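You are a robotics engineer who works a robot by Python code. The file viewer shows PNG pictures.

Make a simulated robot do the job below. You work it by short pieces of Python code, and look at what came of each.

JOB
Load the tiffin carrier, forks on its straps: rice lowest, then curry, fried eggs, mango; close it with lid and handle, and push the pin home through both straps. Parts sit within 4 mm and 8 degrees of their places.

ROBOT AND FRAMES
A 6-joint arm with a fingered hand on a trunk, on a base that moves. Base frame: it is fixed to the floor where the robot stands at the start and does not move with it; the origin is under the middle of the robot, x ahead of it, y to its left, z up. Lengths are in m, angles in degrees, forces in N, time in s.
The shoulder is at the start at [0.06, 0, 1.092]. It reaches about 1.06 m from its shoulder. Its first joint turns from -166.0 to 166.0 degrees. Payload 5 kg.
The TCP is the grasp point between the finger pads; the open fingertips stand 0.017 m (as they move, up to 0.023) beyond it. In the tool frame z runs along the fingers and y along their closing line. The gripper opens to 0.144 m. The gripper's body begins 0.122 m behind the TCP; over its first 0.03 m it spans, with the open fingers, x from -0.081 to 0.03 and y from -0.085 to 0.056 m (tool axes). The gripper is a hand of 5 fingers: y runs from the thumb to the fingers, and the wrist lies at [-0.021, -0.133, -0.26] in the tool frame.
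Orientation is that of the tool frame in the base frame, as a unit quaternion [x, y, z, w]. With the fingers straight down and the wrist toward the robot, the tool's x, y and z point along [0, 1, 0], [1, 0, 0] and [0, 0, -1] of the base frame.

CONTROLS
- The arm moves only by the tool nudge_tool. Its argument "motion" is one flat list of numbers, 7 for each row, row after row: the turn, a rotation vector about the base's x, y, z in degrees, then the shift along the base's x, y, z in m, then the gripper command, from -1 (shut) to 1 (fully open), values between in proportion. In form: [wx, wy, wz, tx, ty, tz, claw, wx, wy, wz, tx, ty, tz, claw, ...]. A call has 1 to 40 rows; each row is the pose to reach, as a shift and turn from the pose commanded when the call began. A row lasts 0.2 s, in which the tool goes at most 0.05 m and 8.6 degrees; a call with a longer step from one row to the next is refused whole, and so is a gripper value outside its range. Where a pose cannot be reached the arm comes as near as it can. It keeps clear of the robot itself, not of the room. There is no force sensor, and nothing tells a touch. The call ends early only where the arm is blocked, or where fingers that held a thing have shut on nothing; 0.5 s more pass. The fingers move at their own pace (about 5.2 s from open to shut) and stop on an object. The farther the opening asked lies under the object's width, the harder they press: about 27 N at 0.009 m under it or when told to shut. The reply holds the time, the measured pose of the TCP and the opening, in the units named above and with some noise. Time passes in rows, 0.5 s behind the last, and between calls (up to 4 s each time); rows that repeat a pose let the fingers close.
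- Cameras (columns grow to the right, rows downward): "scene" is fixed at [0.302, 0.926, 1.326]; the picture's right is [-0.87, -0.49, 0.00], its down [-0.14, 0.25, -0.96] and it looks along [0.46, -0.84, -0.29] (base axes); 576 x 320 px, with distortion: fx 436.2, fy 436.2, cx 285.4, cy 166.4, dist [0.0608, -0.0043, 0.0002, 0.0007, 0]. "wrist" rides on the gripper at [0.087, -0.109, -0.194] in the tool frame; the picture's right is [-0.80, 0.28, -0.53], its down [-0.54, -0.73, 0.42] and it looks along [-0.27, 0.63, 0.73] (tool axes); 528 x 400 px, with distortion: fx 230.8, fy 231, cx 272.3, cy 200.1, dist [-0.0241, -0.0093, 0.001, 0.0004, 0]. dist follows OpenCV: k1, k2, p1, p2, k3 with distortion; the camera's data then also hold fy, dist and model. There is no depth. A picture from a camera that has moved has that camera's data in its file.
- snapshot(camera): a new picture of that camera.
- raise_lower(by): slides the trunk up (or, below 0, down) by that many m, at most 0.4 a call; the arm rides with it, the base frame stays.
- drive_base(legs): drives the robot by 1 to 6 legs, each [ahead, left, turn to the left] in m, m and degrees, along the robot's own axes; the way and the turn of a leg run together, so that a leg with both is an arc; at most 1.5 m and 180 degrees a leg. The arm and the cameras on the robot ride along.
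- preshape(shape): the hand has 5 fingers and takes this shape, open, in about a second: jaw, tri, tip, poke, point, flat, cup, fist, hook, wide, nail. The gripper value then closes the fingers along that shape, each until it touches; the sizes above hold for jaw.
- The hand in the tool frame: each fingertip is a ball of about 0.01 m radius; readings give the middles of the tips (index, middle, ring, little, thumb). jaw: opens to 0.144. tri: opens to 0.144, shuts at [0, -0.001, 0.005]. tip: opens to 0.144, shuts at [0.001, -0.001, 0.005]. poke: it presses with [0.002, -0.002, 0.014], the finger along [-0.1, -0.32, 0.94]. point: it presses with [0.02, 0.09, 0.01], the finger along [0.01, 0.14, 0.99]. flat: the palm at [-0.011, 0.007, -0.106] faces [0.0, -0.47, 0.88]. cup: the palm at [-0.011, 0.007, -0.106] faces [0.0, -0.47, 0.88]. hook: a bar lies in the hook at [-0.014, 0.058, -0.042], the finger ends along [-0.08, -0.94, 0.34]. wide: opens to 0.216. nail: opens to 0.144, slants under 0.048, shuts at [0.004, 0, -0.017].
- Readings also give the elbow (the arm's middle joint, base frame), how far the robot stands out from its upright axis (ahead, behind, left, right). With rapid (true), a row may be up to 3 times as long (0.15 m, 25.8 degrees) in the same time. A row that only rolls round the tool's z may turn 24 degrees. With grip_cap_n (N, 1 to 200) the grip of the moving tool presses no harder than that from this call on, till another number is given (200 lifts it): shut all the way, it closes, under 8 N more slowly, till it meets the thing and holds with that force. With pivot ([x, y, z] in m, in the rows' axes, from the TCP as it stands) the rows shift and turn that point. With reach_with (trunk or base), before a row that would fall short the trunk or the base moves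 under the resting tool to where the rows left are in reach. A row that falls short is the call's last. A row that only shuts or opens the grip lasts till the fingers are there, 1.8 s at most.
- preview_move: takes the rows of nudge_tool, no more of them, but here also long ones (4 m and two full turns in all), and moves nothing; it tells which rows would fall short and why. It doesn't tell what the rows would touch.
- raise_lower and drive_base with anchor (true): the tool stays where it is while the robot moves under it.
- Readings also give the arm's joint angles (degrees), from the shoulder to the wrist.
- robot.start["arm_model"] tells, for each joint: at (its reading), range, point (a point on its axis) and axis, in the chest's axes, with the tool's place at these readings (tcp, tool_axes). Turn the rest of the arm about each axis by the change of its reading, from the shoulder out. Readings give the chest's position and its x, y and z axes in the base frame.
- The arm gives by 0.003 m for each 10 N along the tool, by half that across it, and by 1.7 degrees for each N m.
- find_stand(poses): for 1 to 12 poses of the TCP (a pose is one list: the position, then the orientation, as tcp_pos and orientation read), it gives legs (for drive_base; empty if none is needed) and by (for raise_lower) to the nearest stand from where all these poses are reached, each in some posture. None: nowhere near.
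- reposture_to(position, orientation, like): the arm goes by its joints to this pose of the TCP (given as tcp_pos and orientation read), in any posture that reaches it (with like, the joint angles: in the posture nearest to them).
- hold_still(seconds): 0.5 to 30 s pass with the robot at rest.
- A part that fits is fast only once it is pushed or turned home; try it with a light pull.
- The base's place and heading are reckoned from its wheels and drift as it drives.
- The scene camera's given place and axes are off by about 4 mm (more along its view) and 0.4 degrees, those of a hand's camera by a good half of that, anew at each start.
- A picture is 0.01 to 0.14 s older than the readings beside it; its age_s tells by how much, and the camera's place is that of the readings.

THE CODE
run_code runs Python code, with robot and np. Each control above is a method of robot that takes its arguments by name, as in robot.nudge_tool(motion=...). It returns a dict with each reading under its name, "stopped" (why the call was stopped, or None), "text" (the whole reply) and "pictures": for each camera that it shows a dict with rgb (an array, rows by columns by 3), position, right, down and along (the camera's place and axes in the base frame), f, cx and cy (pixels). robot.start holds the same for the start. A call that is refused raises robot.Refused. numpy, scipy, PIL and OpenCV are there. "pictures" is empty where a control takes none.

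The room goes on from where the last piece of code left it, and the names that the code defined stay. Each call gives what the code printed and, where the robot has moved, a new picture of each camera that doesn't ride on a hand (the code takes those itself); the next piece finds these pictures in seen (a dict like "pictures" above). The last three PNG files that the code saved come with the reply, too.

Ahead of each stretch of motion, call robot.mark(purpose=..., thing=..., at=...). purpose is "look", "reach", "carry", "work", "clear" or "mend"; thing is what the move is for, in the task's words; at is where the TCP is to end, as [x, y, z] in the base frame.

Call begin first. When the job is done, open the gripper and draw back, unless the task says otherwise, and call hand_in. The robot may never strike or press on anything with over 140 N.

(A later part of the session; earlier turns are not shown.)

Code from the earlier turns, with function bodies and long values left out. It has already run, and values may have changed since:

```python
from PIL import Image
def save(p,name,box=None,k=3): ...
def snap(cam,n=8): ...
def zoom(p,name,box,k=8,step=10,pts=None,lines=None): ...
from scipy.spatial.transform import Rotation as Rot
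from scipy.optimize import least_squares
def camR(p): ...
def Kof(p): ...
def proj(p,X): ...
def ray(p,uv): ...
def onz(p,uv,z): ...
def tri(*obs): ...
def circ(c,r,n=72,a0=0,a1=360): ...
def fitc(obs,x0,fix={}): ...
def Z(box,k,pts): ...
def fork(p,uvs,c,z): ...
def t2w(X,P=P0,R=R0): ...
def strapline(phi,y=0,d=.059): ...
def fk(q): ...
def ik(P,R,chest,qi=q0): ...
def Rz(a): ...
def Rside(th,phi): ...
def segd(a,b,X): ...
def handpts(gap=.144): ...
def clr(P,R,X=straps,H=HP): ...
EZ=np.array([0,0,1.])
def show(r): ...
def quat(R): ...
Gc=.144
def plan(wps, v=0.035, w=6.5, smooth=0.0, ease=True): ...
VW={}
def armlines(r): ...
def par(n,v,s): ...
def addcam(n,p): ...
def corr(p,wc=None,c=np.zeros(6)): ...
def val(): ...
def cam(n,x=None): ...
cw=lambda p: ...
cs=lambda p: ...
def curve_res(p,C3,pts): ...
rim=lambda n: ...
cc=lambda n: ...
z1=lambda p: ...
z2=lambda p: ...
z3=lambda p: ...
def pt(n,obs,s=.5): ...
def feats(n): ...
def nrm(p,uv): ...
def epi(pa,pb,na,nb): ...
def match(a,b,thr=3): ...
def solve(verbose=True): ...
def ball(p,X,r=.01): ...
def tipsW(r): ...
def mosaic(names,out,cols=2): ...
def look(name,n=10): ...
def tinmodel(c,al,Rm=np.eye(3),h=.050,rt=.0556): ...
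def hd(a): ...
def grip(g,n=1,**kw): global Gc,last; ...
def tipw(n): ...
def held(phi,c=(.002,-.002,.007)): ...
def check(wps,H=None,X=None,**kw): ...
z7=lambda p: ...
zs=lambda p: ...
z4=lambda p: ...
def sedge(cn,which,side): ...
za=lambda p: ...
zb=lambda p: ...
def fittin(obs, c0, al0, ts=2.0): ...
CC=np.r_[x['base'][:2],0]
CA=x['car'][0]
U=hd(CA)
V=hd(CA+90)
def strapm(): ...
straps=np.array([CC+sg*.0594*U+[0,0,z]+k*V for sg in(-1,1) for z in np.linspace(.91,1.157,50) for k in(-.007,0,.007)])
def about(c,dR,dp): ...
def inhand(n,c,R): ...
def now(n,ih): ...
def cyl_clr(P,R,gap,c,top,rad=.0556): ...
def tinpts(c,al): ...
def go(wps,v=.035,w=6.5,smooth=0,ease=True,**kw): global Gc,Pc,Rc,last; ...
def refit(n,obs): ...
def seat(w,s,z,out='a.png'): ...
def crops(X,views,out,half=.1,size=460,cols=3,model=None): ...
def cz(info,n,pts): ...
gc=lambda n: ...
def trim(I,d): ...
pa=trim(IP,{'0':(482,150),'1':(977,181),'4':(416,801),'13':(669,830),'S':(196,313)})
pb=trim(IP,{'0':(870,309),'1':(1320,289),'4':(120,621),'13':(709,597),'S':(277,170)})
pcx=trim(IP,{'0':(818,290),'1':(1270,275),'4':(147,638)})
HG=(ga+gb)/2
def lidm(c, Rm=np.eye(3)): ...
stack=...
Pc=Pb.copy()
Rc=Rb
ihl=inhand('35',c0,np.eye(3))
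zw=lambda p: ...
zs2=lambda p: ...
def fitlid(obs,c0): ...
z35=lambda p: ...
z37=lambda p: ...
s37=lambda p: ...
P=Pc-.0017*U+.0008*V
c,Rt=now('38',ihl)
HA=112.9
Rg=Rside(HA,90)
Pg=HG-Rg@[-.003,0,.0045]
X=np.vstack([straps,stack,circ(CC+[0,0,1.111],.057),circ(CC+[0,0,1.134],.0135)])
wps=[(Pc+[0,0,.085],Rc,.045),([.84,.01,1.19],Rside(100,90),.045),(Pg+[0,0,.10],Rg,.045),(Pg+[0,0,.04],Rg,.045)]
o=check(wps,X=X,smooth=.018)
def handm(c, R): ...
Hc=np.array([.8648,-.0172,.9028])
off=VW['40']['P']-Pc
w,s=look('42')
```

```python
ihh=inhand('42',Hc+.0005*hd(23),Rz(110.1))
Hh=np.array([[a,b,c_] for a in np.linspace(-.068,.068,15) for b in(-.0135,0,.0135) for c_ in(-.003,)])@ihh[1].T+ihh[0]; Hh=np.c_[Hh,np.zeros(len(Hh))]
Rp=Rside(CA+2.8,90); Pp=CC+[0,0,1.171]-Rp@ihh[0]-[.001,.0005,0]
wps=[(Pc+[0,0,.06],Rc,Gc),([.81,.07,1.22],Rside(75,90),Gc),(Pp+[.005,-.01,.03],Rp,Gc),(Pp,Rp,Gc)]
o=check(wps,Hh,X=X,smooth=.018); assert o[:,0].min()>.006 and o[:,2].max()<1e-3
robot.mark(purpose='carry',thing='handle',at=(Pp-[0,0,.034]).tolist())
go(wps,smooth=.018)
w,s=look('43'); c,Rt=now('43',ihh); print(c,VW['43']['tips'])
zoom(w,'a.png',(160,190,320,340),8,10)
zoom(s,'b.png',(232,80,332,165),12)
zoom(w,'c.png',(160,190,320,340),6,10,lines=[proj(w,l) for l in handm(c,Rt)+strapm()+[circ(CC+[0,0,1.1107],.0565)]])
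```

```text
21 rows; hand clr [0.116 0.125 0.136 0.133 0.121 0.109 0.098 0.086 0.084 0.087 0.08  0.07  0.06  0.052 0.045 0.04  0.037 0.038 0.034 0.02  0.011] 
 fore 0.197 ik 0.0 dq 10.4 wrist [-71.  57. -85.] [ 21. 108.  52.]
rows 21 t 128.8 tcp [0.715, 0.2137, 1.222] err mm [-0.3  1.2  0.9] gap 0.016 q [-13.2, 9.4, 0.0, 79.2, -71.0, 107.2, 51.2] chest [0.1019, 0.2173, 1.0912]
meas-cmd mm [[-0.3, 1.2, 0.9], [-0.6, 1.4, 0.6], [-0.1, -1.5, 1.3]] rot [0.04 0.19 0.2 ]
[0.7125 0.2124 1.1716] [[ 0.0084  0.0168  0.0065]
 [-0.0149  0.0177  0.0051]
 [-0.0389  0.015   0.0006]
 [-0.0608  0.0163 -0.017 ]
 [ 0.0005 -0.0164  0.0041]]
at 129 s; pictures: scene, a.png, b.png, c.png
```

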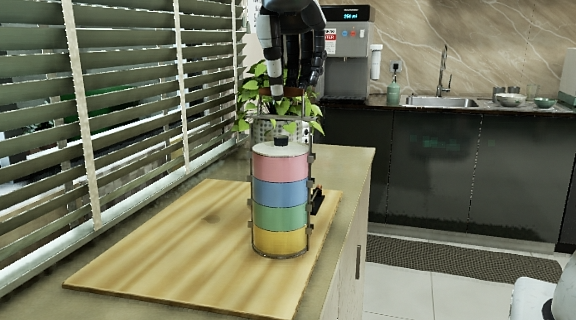

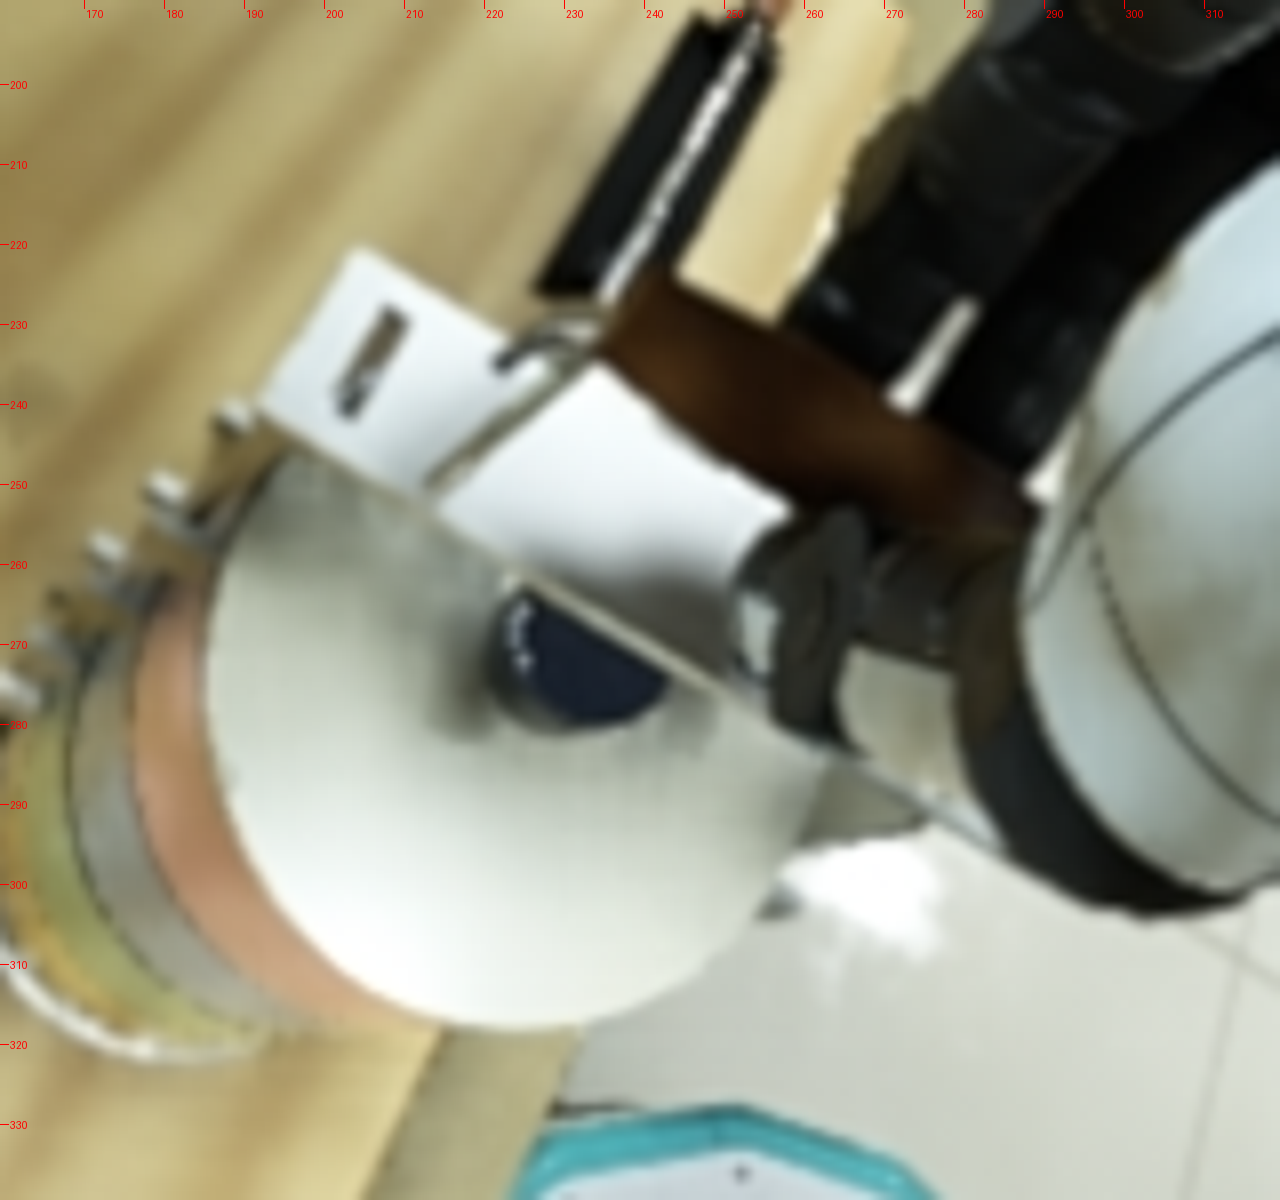

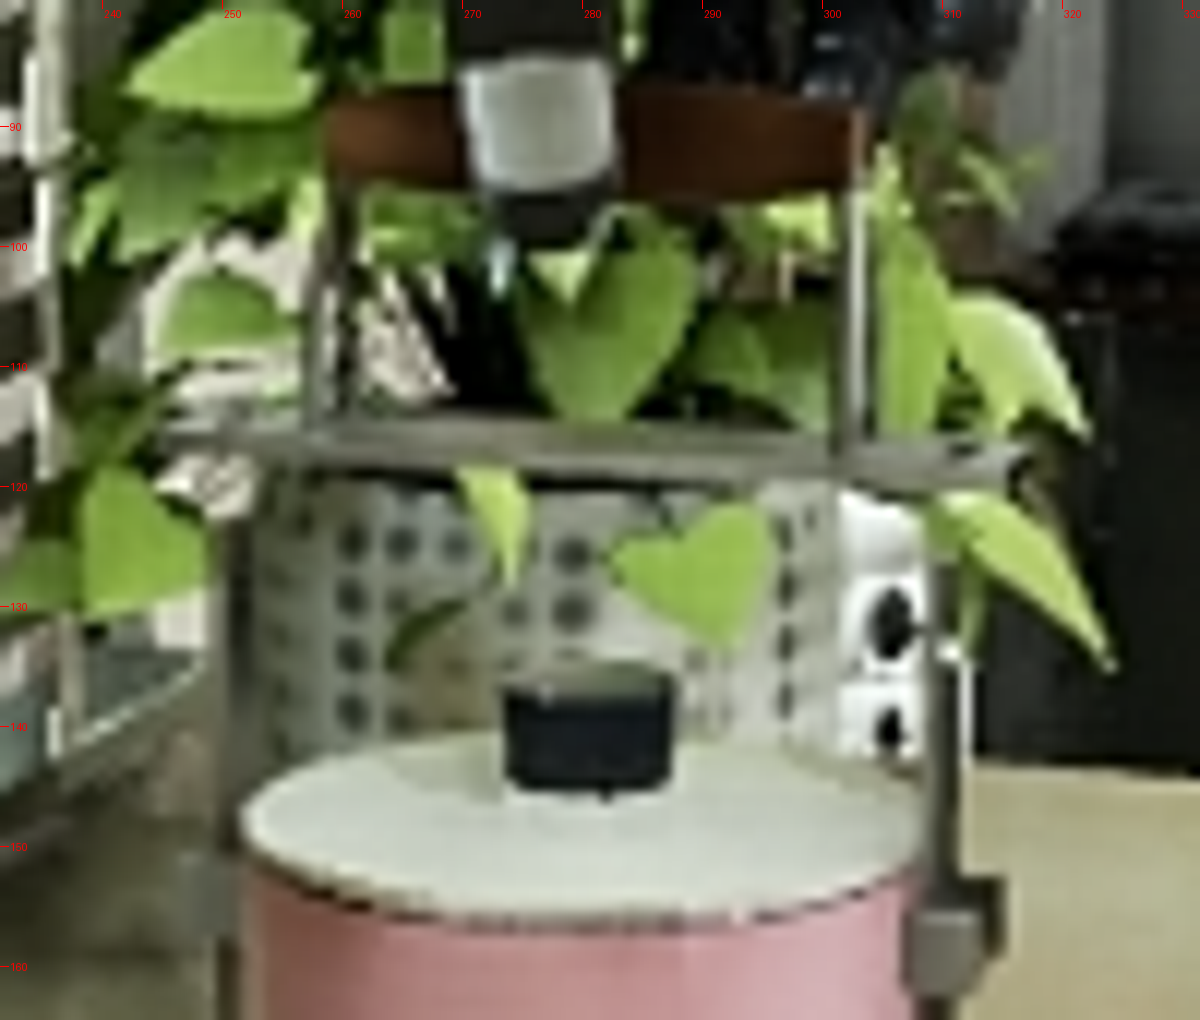

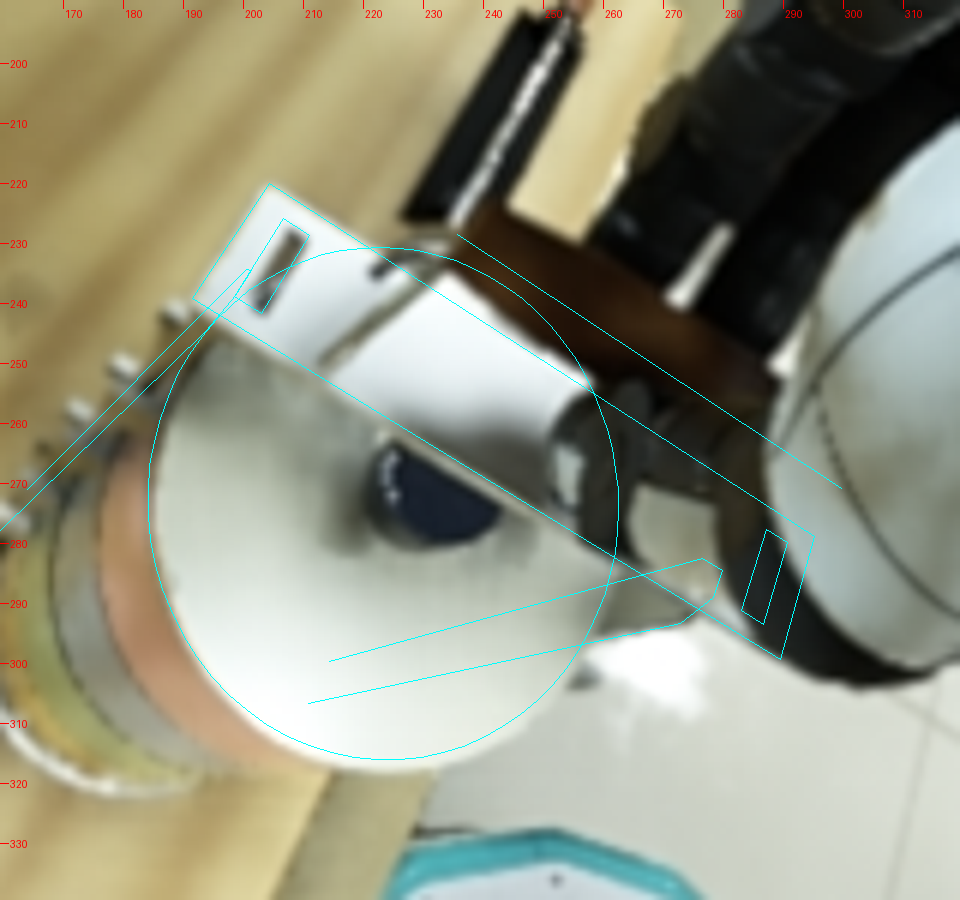

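```python
zh=lambda p:Z((160,190),8,p); sh=lambda p:Z((232,80),12,p)
lidS=sh([(241,818),(290,778),(380,748),(470,735),(750,741),(860,770),(925,822),(860,877),(750,908),(600,917),(440,908),(310,872)])
print('lid from scene',fitc([(s,lidS)],[*CC[:2],1.11,.056],{1:CC[1]}))
print('knob top',onz(s,sh([(587,682)])[0],1.133),onz(s,sh([(587,682)])[0],1.135))
lidW=zh([(285,452),(228,550),(204,680),(230,805),(300,925),(400,1003),(520,1033),(640,1003),(735,932),(812,800)])
w=refit('43',[(circ(CC+[0,0,1.1098],.0565,181),lidW),(circ(CC+[0,0,1.0577],.0556,181),zh([(140,630),(133,720),(165,840),(235,942),(310,998)])),(circ(CC+[0,0,1.0077],.0556,181),zh([(72,720),(78,820),(120,920)])),
 (np.array([CC-.061*U+.0075*V+[0,0,z] for z in(1.11,1.13,1.146)]),zh([(820,846),(880,836)]))])
def fitrigid(obs,c0,R0,ts=(3,3,3)):
    def pose(y): return c0+y[:3]*1e-3, Rot.from_rotvec(y[3:],degrees=True).as_matrix()@R0
    def res(y):
        c,R=pose(y); o=[]
        for p,k,d in obs:
            k=np.array(k,float); o.append(curve_res(p,np.linspace(k[0],k[1],20)@R.T+c,d) if k.ndim==2 else proj(p,R@k+c)-d[0])
        return np.r_[np.concatenate(o)/.5,y[3:]/ts,y[:3]/4]
    r=least_squares(res,np.zeros(6),loss='soft_l1',jac='3-point'); print('d',r.x.round(2),'sd',np.sqrt(np.diag(np.linalg.inv(r.jac.T@r.jac))).round(2),'res',r.fun[:-6].round(1)); return pose(r.x)
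ch_,Rh=fitrigid([(w,[.0682,-.0135,0],zh([(357,241)])),(w,[.0682,.0135,0],zh([(254,406)])),(w,[.0594,0,-.001],zh([(371,363)])),(w,[[.068,.0135,0],[-.068,.0135,0]],zh([(420,498),(600,605),(850,755),(985,835)])),(w,[[.068,-.0135,0],[-.068,-.0135,0]],zh([(430,283),(500,327)])),
 (s,[-.0415,0,.047],sh([(860,148)])),(s,[.0415,0,.047],sh([(330,140)])),(s,[-.0682,.0135,-.0015],sh([(1006,481)])),(s,[.0682,.0135,-.0015],sh([(160,443)])),(s,[-.0594,0,0],sh([(963,455)])),(s,[[.068,.0135,-.003],[-.068,.0135,-.003]],sh([(400,467),(700,479),(880,491)]))],c,Rt)
def slots(c,R):
    for sg in(1,-1): d=c+R@[sg*.0594,0,0]-CC-sg*.0594*U; print('slot',sg,'u %.1f v %.1f z %.4f'%(d@U*1000,d@V*1000,d[2]))
    print('rot',Rot.from_matrix(Rz(-CA)@R).as_rotvec(degrees=True))
slots(ch_,Rh)
zoom(w,'a.png',(160,190,320,340),7,10,lines=[proj(w,l) for l in handm(ch_,Rh)+strapm()+lidm(CC+[0,0,1.1098])[:2]])
zoom(s,'b.png',(232,80,332,165),12,lines=[proj(s,l) for l in handm(ch_,Rh)+strapm()+lidm(CC+[0,0,1.1098])[:2]])
```

```text
lid from scene (array([0.7141, 0.2126, 1.1098, 0.0563]), np.float64(0.35))
knob top [0.7127 0.214  1.133 ] [0.7085 0.2213 1.135 ]
refit mm [ 1.3  0.  -0.4] deg [ 0.02 -0.04 -0.  ] rms0 2.28 rms 1.84
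d [ 0.62 -0.54  1.02 -2.23 -0.78  0.94] sd [0.41 0.35 0.55 1.92 0.79 0.41] res [ 2.2  1.2  2.6 -0.2 -0.4 -1.   0.1  0.1 -0.3 -0.4  0.7  0.8 -2.1  0.4  0.6 -1.1 -1.3  0.6 -0.3  0.4 -0.9 -0.3 -0.1  0.3 -0.3]
slot 1 u -1.0 v 0.7 z 1.1726
slot -1 u -0.9 v -1.8 z 1.1727
rot [-2.3477  0.0362  1.2153]
at 129 s; pictures: a.png, b.png
```

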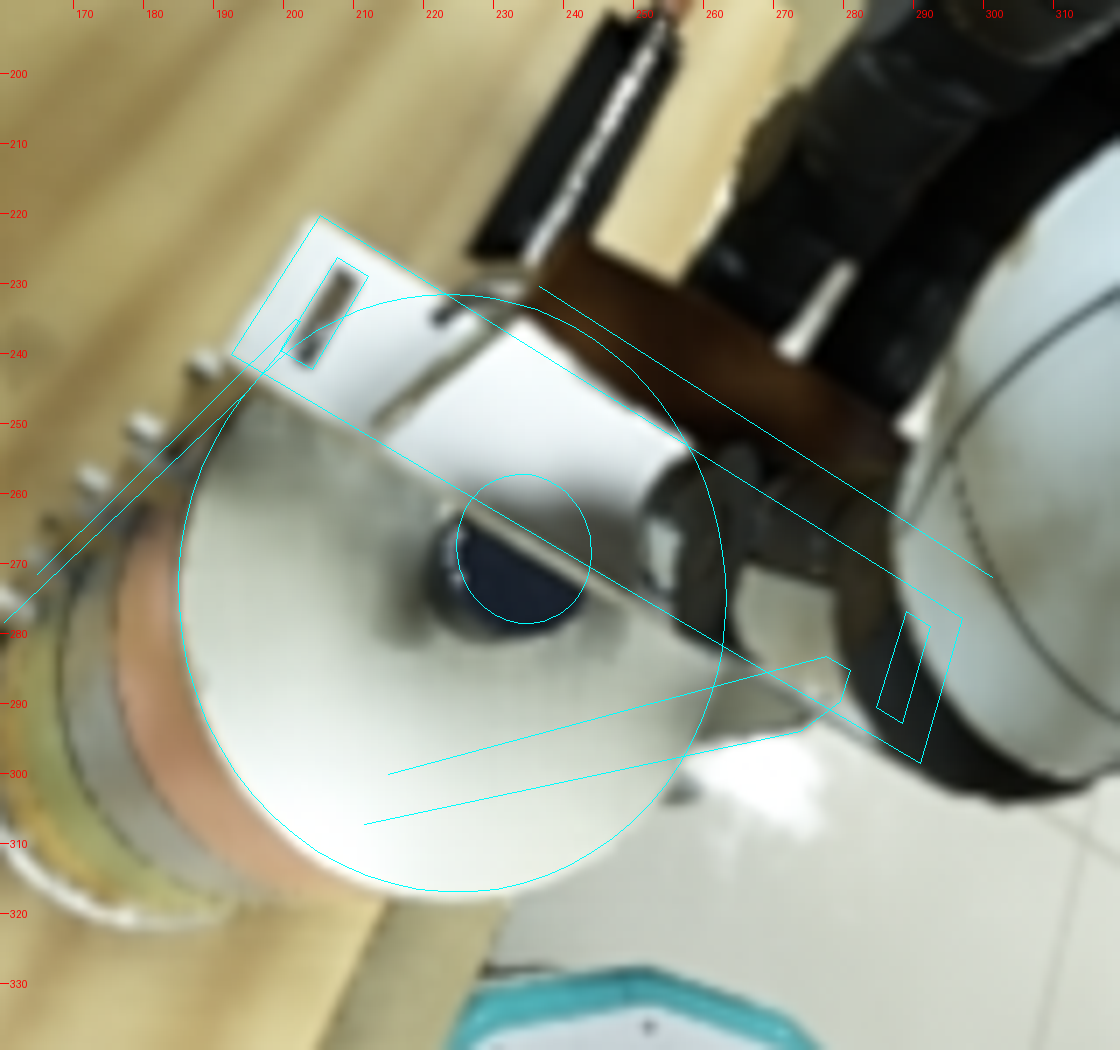

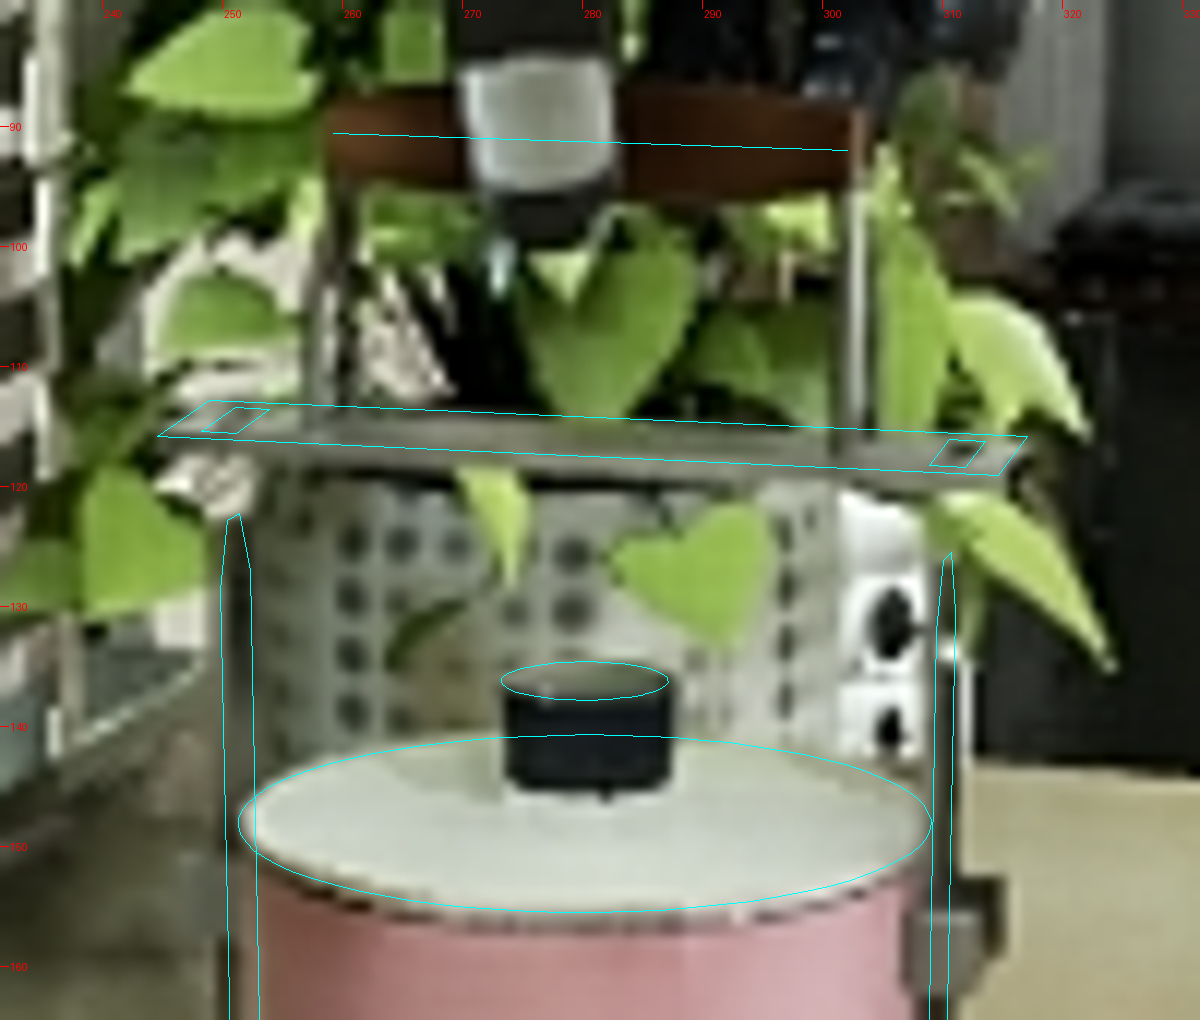

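```python
ihh=inhand('43',ch_,Rh)
P,R=about(ch_,Rot.from_rotvec(.8*U+[0,0,-1.0],degrees=True).as_matrix(),.0009*U+.0006*V)
go([(P+[0,0,-.007],R,Gc),(P+[0,0,-.0205],R,Gc)],v=.004)
w,s=look('44'); c,Rt=now('44',ihh); slots(c,Rt); print(VW['44']['tips'])
zoom(w,'a.png',(160,190,320,340),7,10,lines=[proj(w,l) for l in handm(c,Rt)[:1]])
zoom(s,'b.png',(232,80,332,165),12)
```

```text
rows 8 t 130.7 tcp [0.7168, 0.212, 1.2014] err mm [ 0.6 -0.7  0.8] gap 0.016 q [-12.9, 9.6, 0.0, 81.7, -69.2, 104.5, 54.8] chest [0.1019, 0.2174, 1.0912]
meas-cmd mm [[0.6, -0.7, 0.8], [0.2, 0.2, -1.7], [1.0, -1.6, 0.9]] rot [-0.22 -0.17  0.25]
slot 1 u 0.6 v -0.8 z 1.1518
slot -1 u 0.6 v -1.3 z 1.1513
rot [-1.8967 -0.2339  0.2507]
[[ 0.0084  0.0168  0.0065]
 [-0.0149  0.0177  0.0051]
 [-0.0389  0.015   0.0006]
 [-0.0608  0.0163 -0.017 ]
 [ 0.0005 -0.0164  0.0041]]
at 131 s; pictures: scene, a.png, b.png
```

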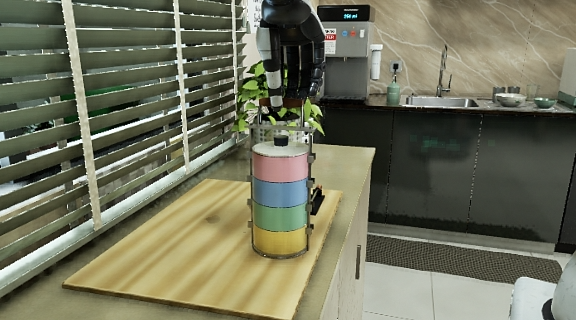

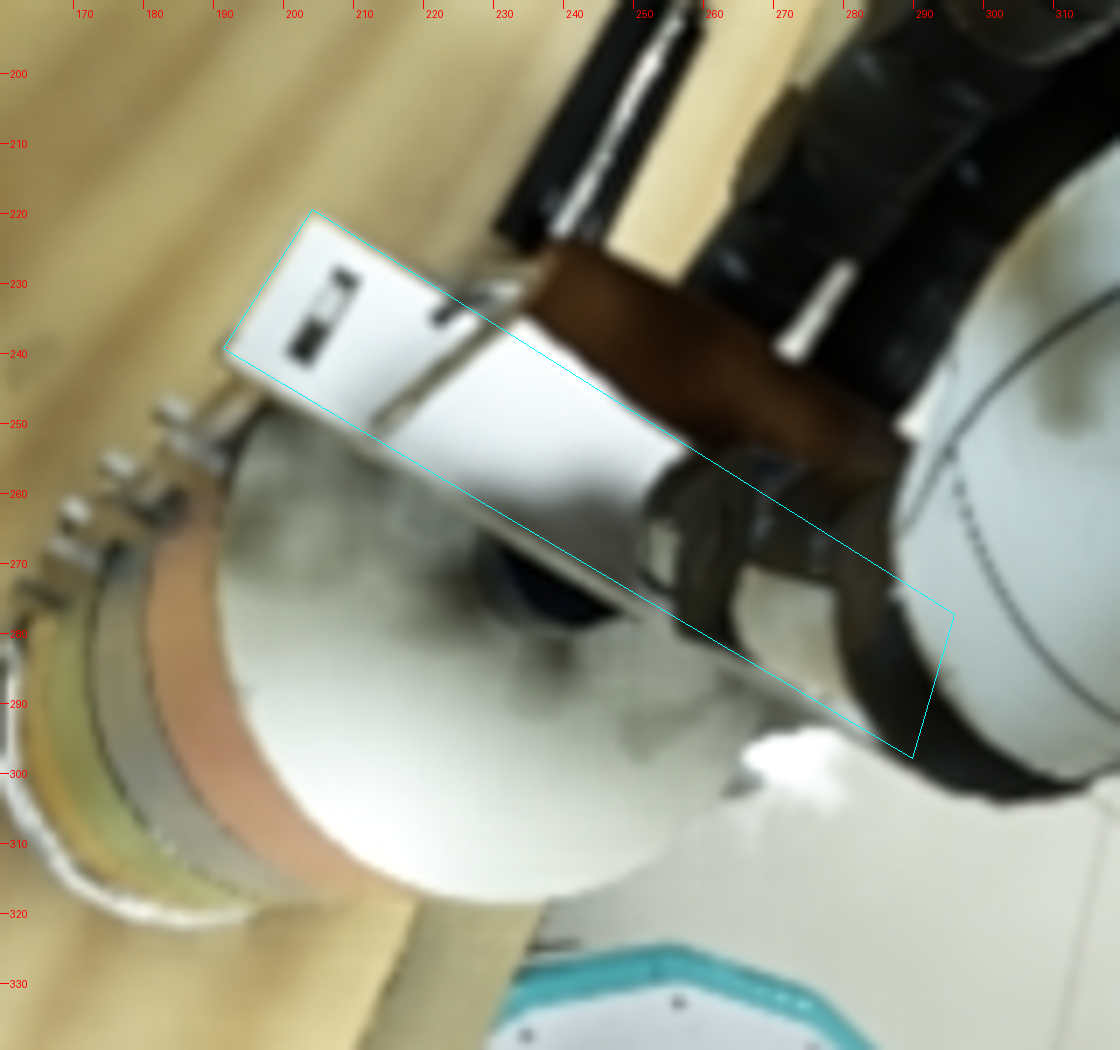

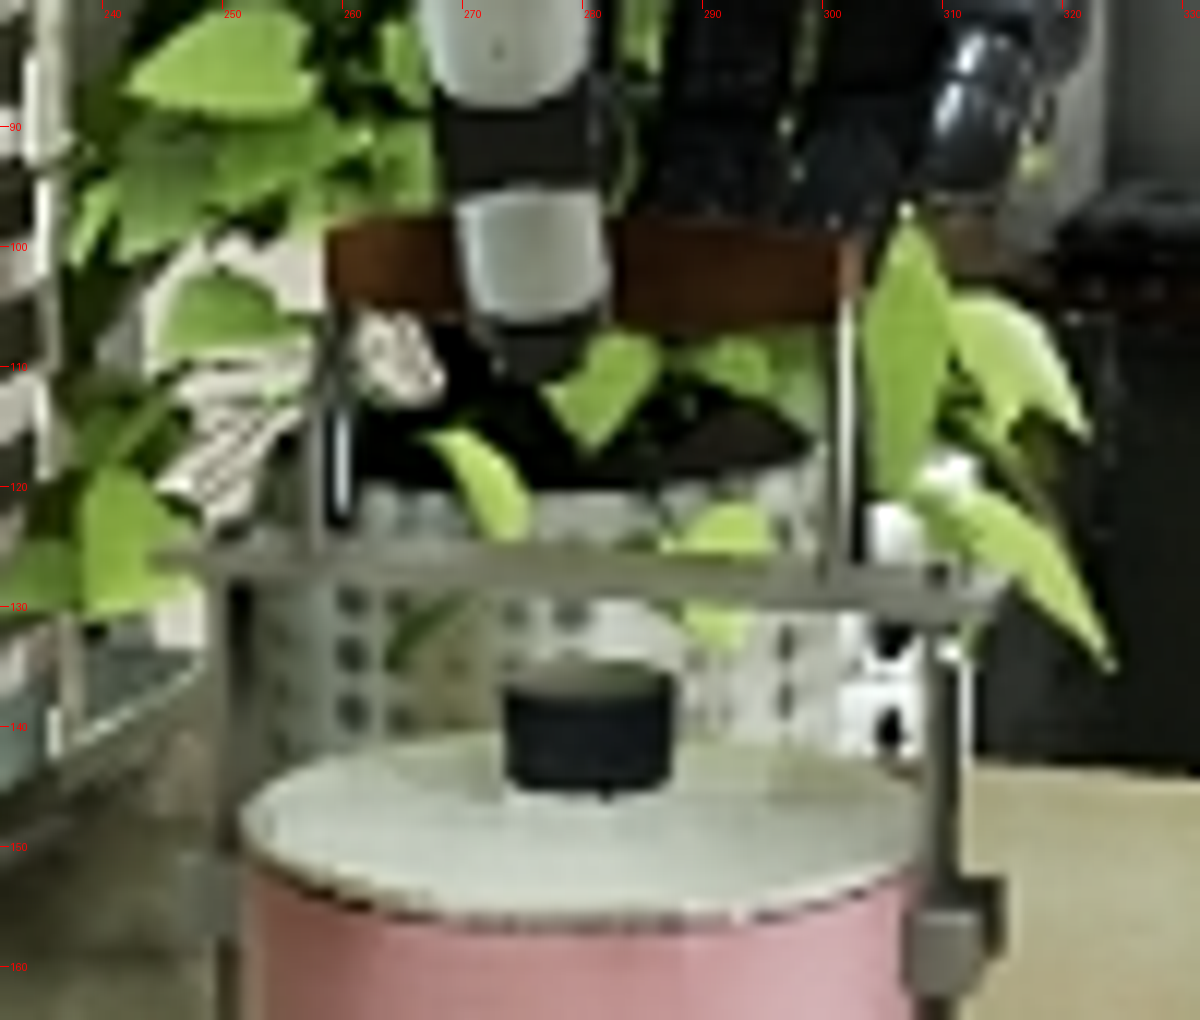

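```python
P=Pc-.0008*U+.0007*V
go([(P+[0,0,-.003],Rc,Gc),(P+[0,0,-.0168],Rc,Gc)],v=.004)
w,s=look('45'); c,Rt=now('45',ihh); slots(c,Rt); print(VW['45']['tips'])
zoom(w,'a.png',(160,190,320,340),7,10,lines=[proj(w,l) for l in handm(c,Rt)[:1]])
zoom(s,'b.png',(232,80,332,165),12)
```

```text
rows 7 t 132.4 tcp [0.7162, 0.2139, 1.187] err mm [0.9 0.8 3.2] gap 0.0159 q [-13.1, 9.2, 0.0, 84.4, -68.2, 102.0, 57.5] chest [0.1016, 0.2175, 1.0913]
meas-cmd mm [[0.9, 0.8, 3.2], [0.4, 0.3, 1.0], [0.2, -0.6, 2.2]] rot [-0.22 -0.31  0.29]
slot 1 u 0.0 v 0.5 z 1.1365
slot -1 u 0.0 v -0.2 z 1.1357
rot [-1.9284 -0.3655  0.2946]
[[ 0.0076  0.0169  0.0048]
 [-0.0154  0.0167  0.0049]
 [-0.0393  0.0145  0.0004]
 [-0.0608  0.0163 -0.017 ]
 [ 0.0005 -0.0183  0.0047]]
at 132 s; pictures: scene, a.png, b.png
```

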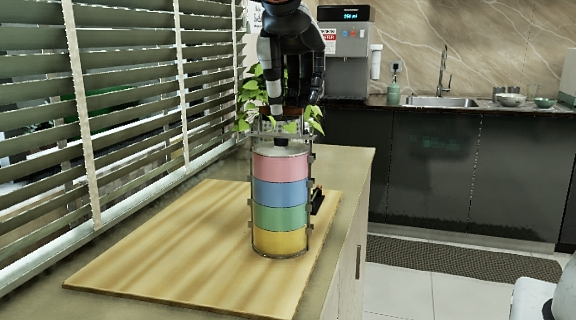

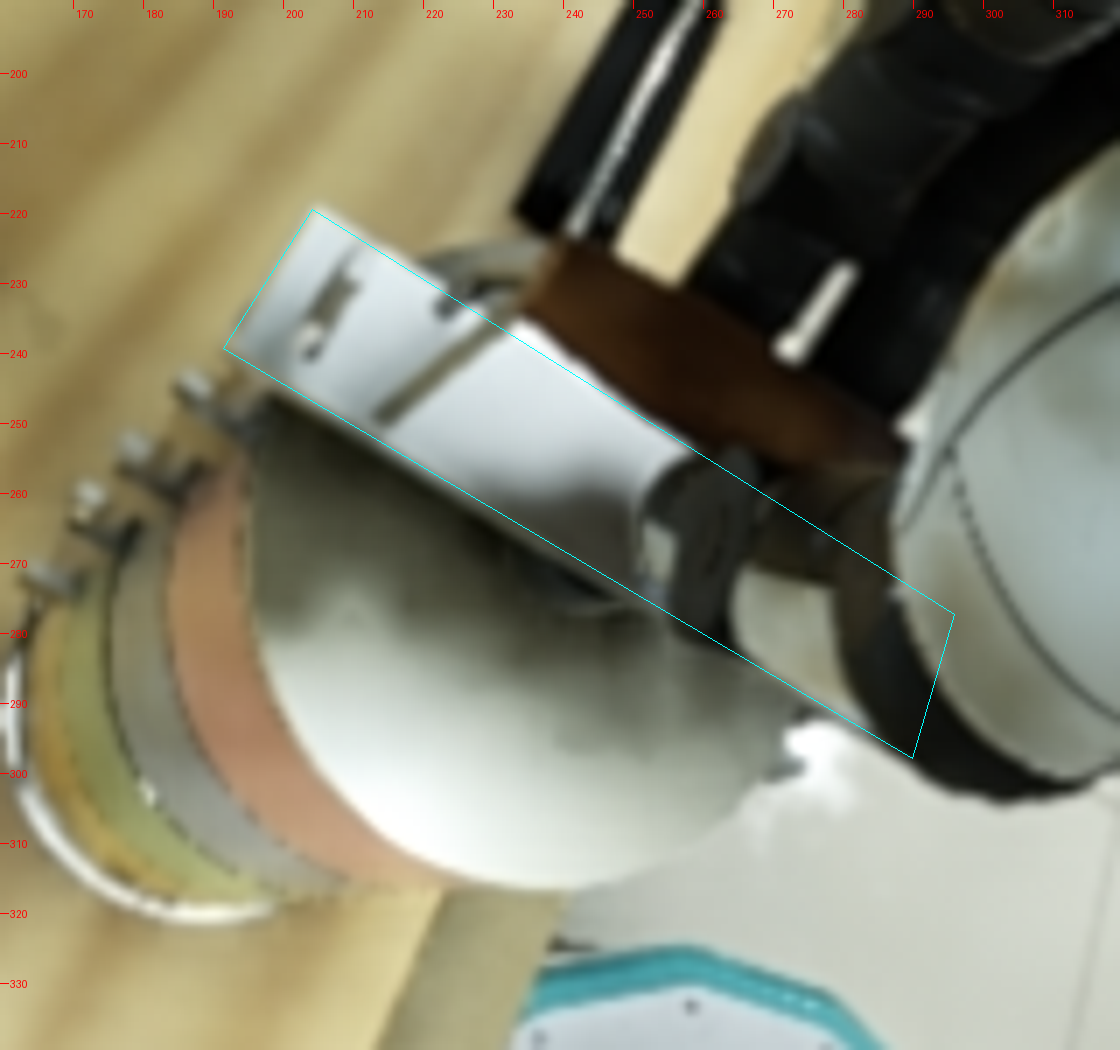

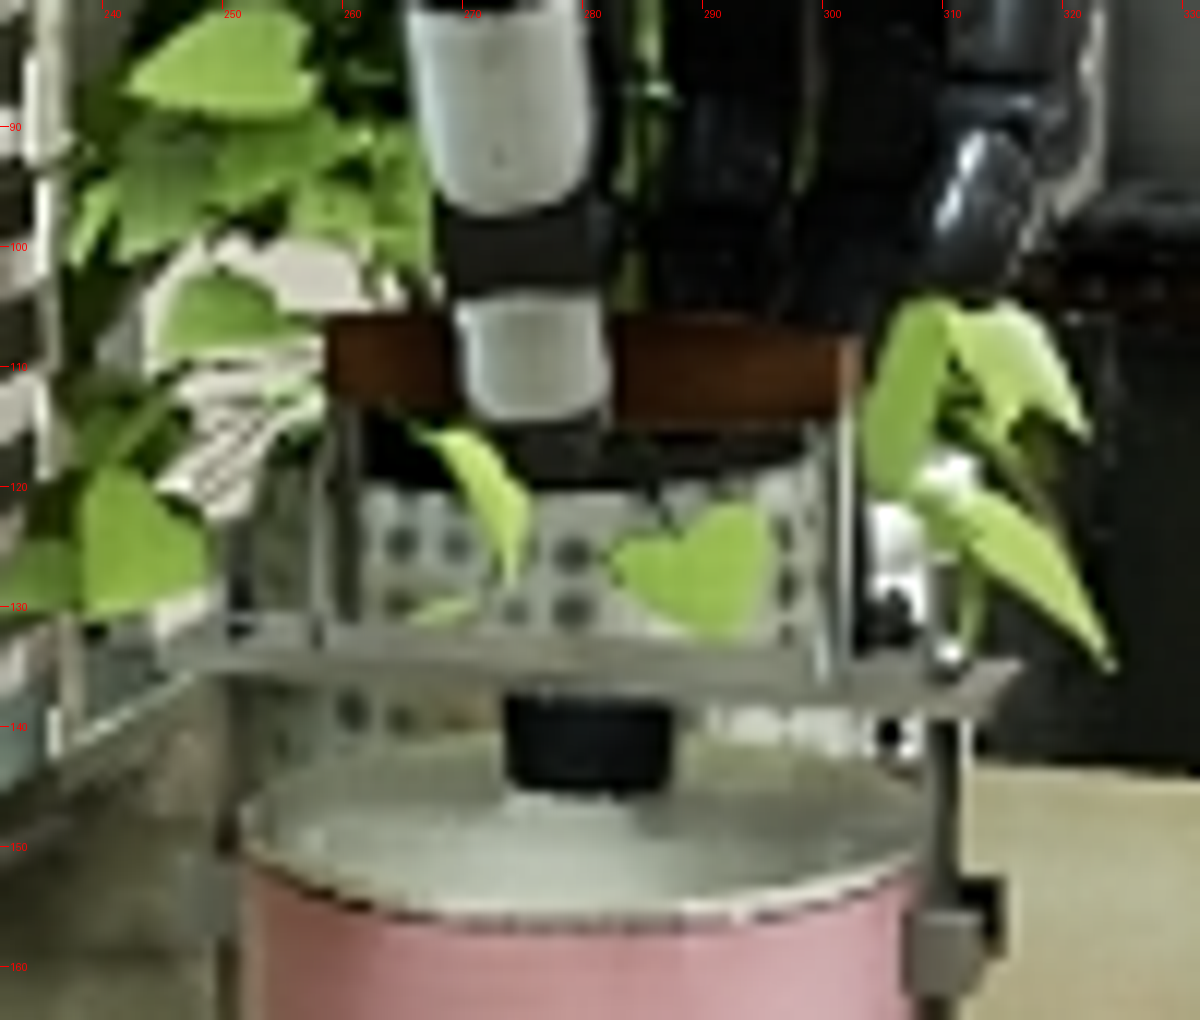

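```python
robot.mark(purpose='clear',thing='handle',at=[.715,.213,1.25])
go([(Pc+[0,0,.001],Rc,.036)],ease=False)
w,s=look('46')
zoom(w,'/tmp/z/a.bmp',(160,190,320,340),4.4,10,lines=[proj(w,l) for l in handm(CC+[0,0,1.136],Rz(CA))[:1]]); zoom(s,'/tmp/z/b.bmp',(232,80,332,165),7,lines=[proj(s,l) for l in handm(CC+[0,0,1.136],Rz(CA))[:1]]); mosaic(['/tmp/z/a.bmp','/tmp/z/b.bmp'],'a.png')
PA=104.6; pu=hd(PA)
def pinm(tip,R,rh=.0075,L=.1465,Lh=.0245):
    t=np.linspace(0,2*np.pi,30); ring=lambda x_,r:np.c_[np.full(30,x_),r*np.cos(t),r*np.sin(t)]
    return [a@R.T+tip for a in(np.linspace([0,0,0],[-L,0,0],8),ring(-L,rh),ring(-L-Lh,rh))]
IP2=crops(pcx,['40','41','4','13','45','S'],'b.png',.035,model=pinm(pa,Rz(PA)))
IP3=crops(pcx,['40','41','4','13','45','S'],'c.png',.035)
im=np.array(Image.open('c.png')).astype(float)/255; Image.fromarray((im**.55*255).astype(np.uint8)).save('c.png')
```

```text
rows 6 t 134.8 tcp [0.7146, 0.2146, 1.1844] err mm [-0.7  1.5 -0.4] gap 0.035 q [-13.1, 9.2, 0.0, 84.6, -68.1, 101.9, 57.6] chest [0.1018, 0.2174, 1.0912]
meas-cmd mm [[-0.7, 1.5, -0.4], [-0.7, 1.1, -0.2], [-0.1, -0.6, -0.6]] rot [-0.19 -0.14  0.25]
at 135 s; pictures: scene, a.png, b.png, c.png
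```

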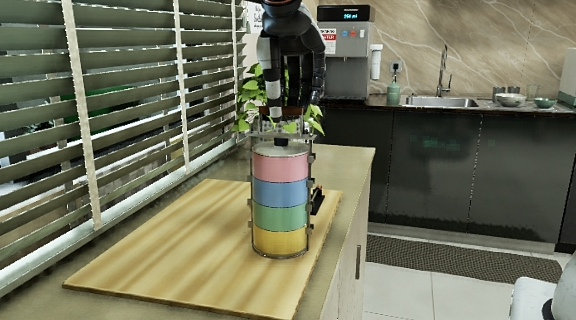

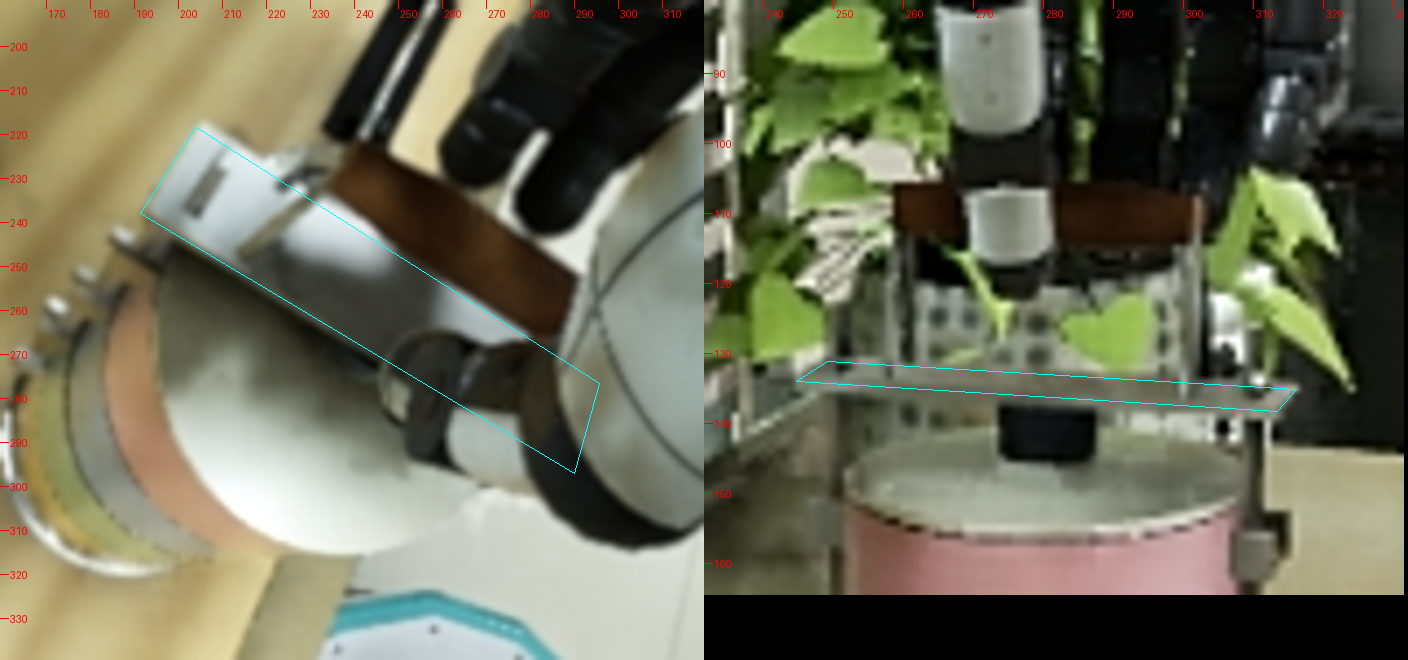

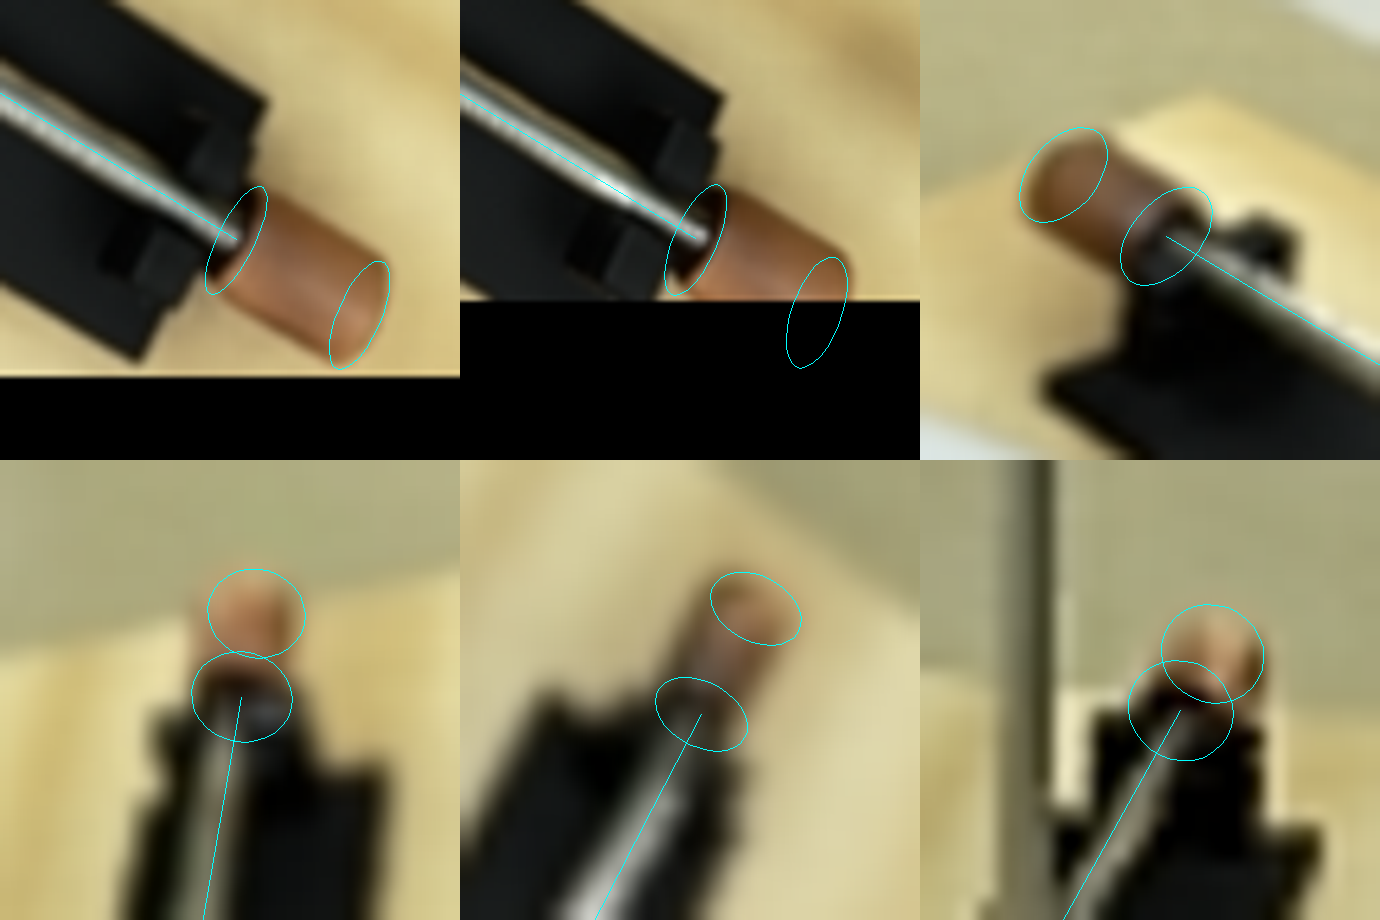

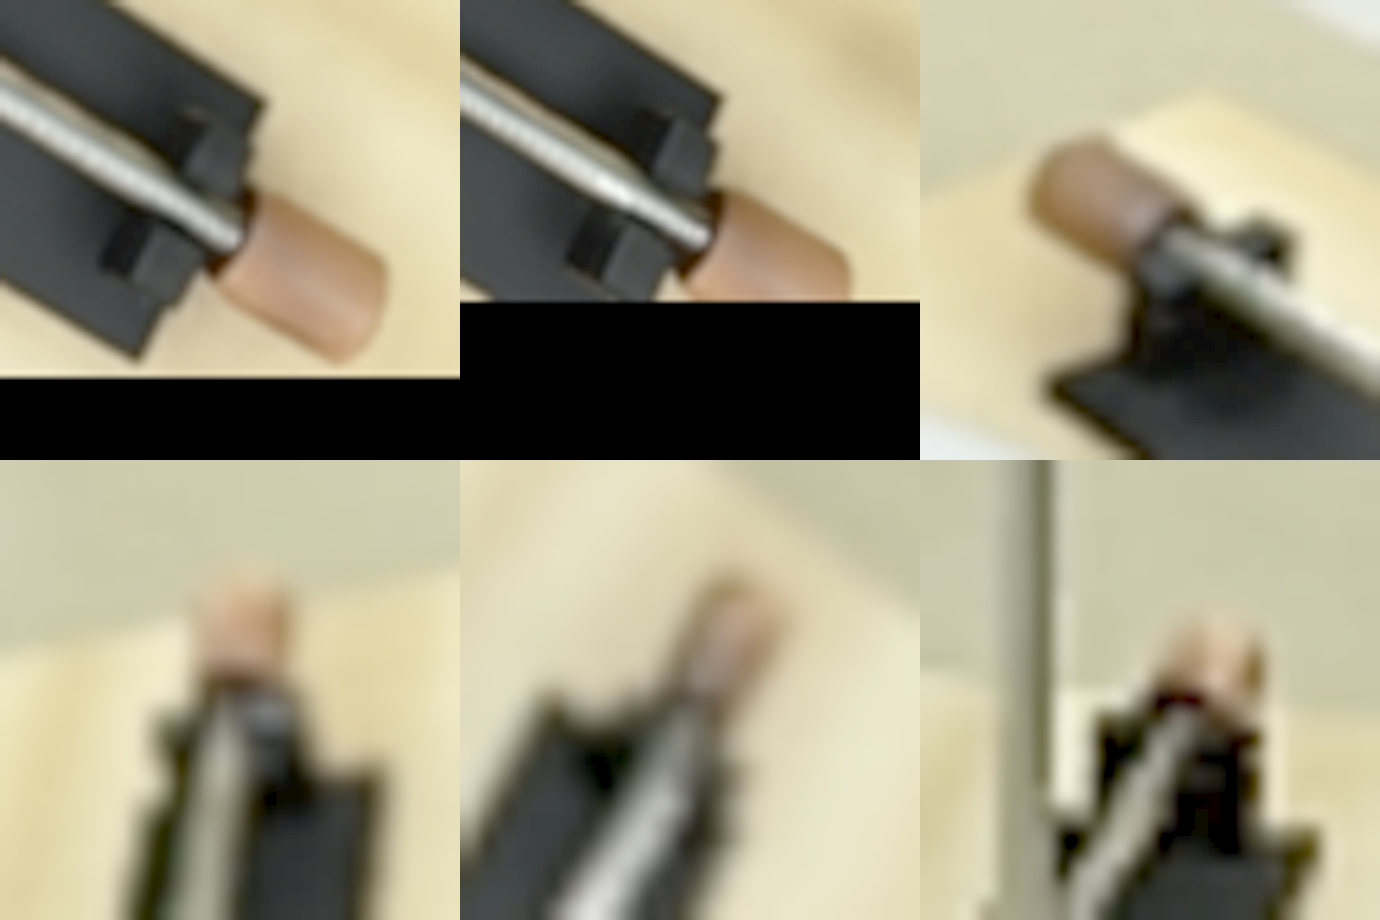

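```python
hp2=np.array([CC+t*U+[0,0,1.183]+.009*(np.cos(a)*EZ+np.sin(a)*V) for t in np.linspace(-.042,.042,15) for a in np.linspace(0,6.28,12)]+[CC+t*U+k*V+[0,0,1.136] for t in np.linspace(-.068,.068,30) for k in(-.0135,0,.0135)])
X=np.vstack([straps,stack,circ(CC+[0,0,1.111],.057),hp2])
face=pa-.1465*pu; face[2]=.921
Rg=Rside(PA,90); Pg=face-Rg@[.013,0,.005]
wps=[(Pc+[0,0,.06],Rc,.036),([.762,-.03,1.19],Rside(88,90),.036),(Pg+[0,0,.10],Rg,.036),(Pg+[0,0,.035],Rg,.036)]
o=check(wps,X=X,smooth=.018); assert o[2:,0].min()>.008 and o[:,2].max()<1e-3
robot.mark(purpose='reach',thing='pin',at=Pg.tolist())
go(wps,smooth=.018)
w,s=look('47')
zoom(w,'a.png',(100,150,320,310),6,10,lines=[proj(w,l) for l in pinm(pa,Rz(PA))])
zoom(s,'b.png',(230,90,370,230),8,lines=[ball(s,t) for t in tipw('47')])
zoom(w,'c.png',(0,0,300,300),4,20)
```

```text
22 rows; hand clr [0.008 0.02  0.038 0.032 0.032 0.042 0.058 0.078 0.1   0.118 0.132 0.15  0.169 0.186 0.194 0.193 0.192 0.198 0.202 0.192 0.185 0.182] 
 fore 0.246 ik 0.0 dq 13.2 wrist [-71.  54. -90.] [ 26. 108.  56.]
rows 22 t 140.4 tcp [0.7723, -0.0945, 0.9604] err mm [ 0.6 -0.3 -0.6] gap 0.0351 q [36.9, 32.5, 0.0, 83.8, 26.3, 54.1, -89.9] chest [0.1016, 0.2188, 1.0912]
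meas-cmd mm [[0.6, -0.3, -0.6], [1.5, 0.4, -1.2], [-0.5, 0.5, 0.0]] rot [ 0.11  0.02 -0.21]
at 140 s; pictures: scene, a.png, b.png, c.png
```

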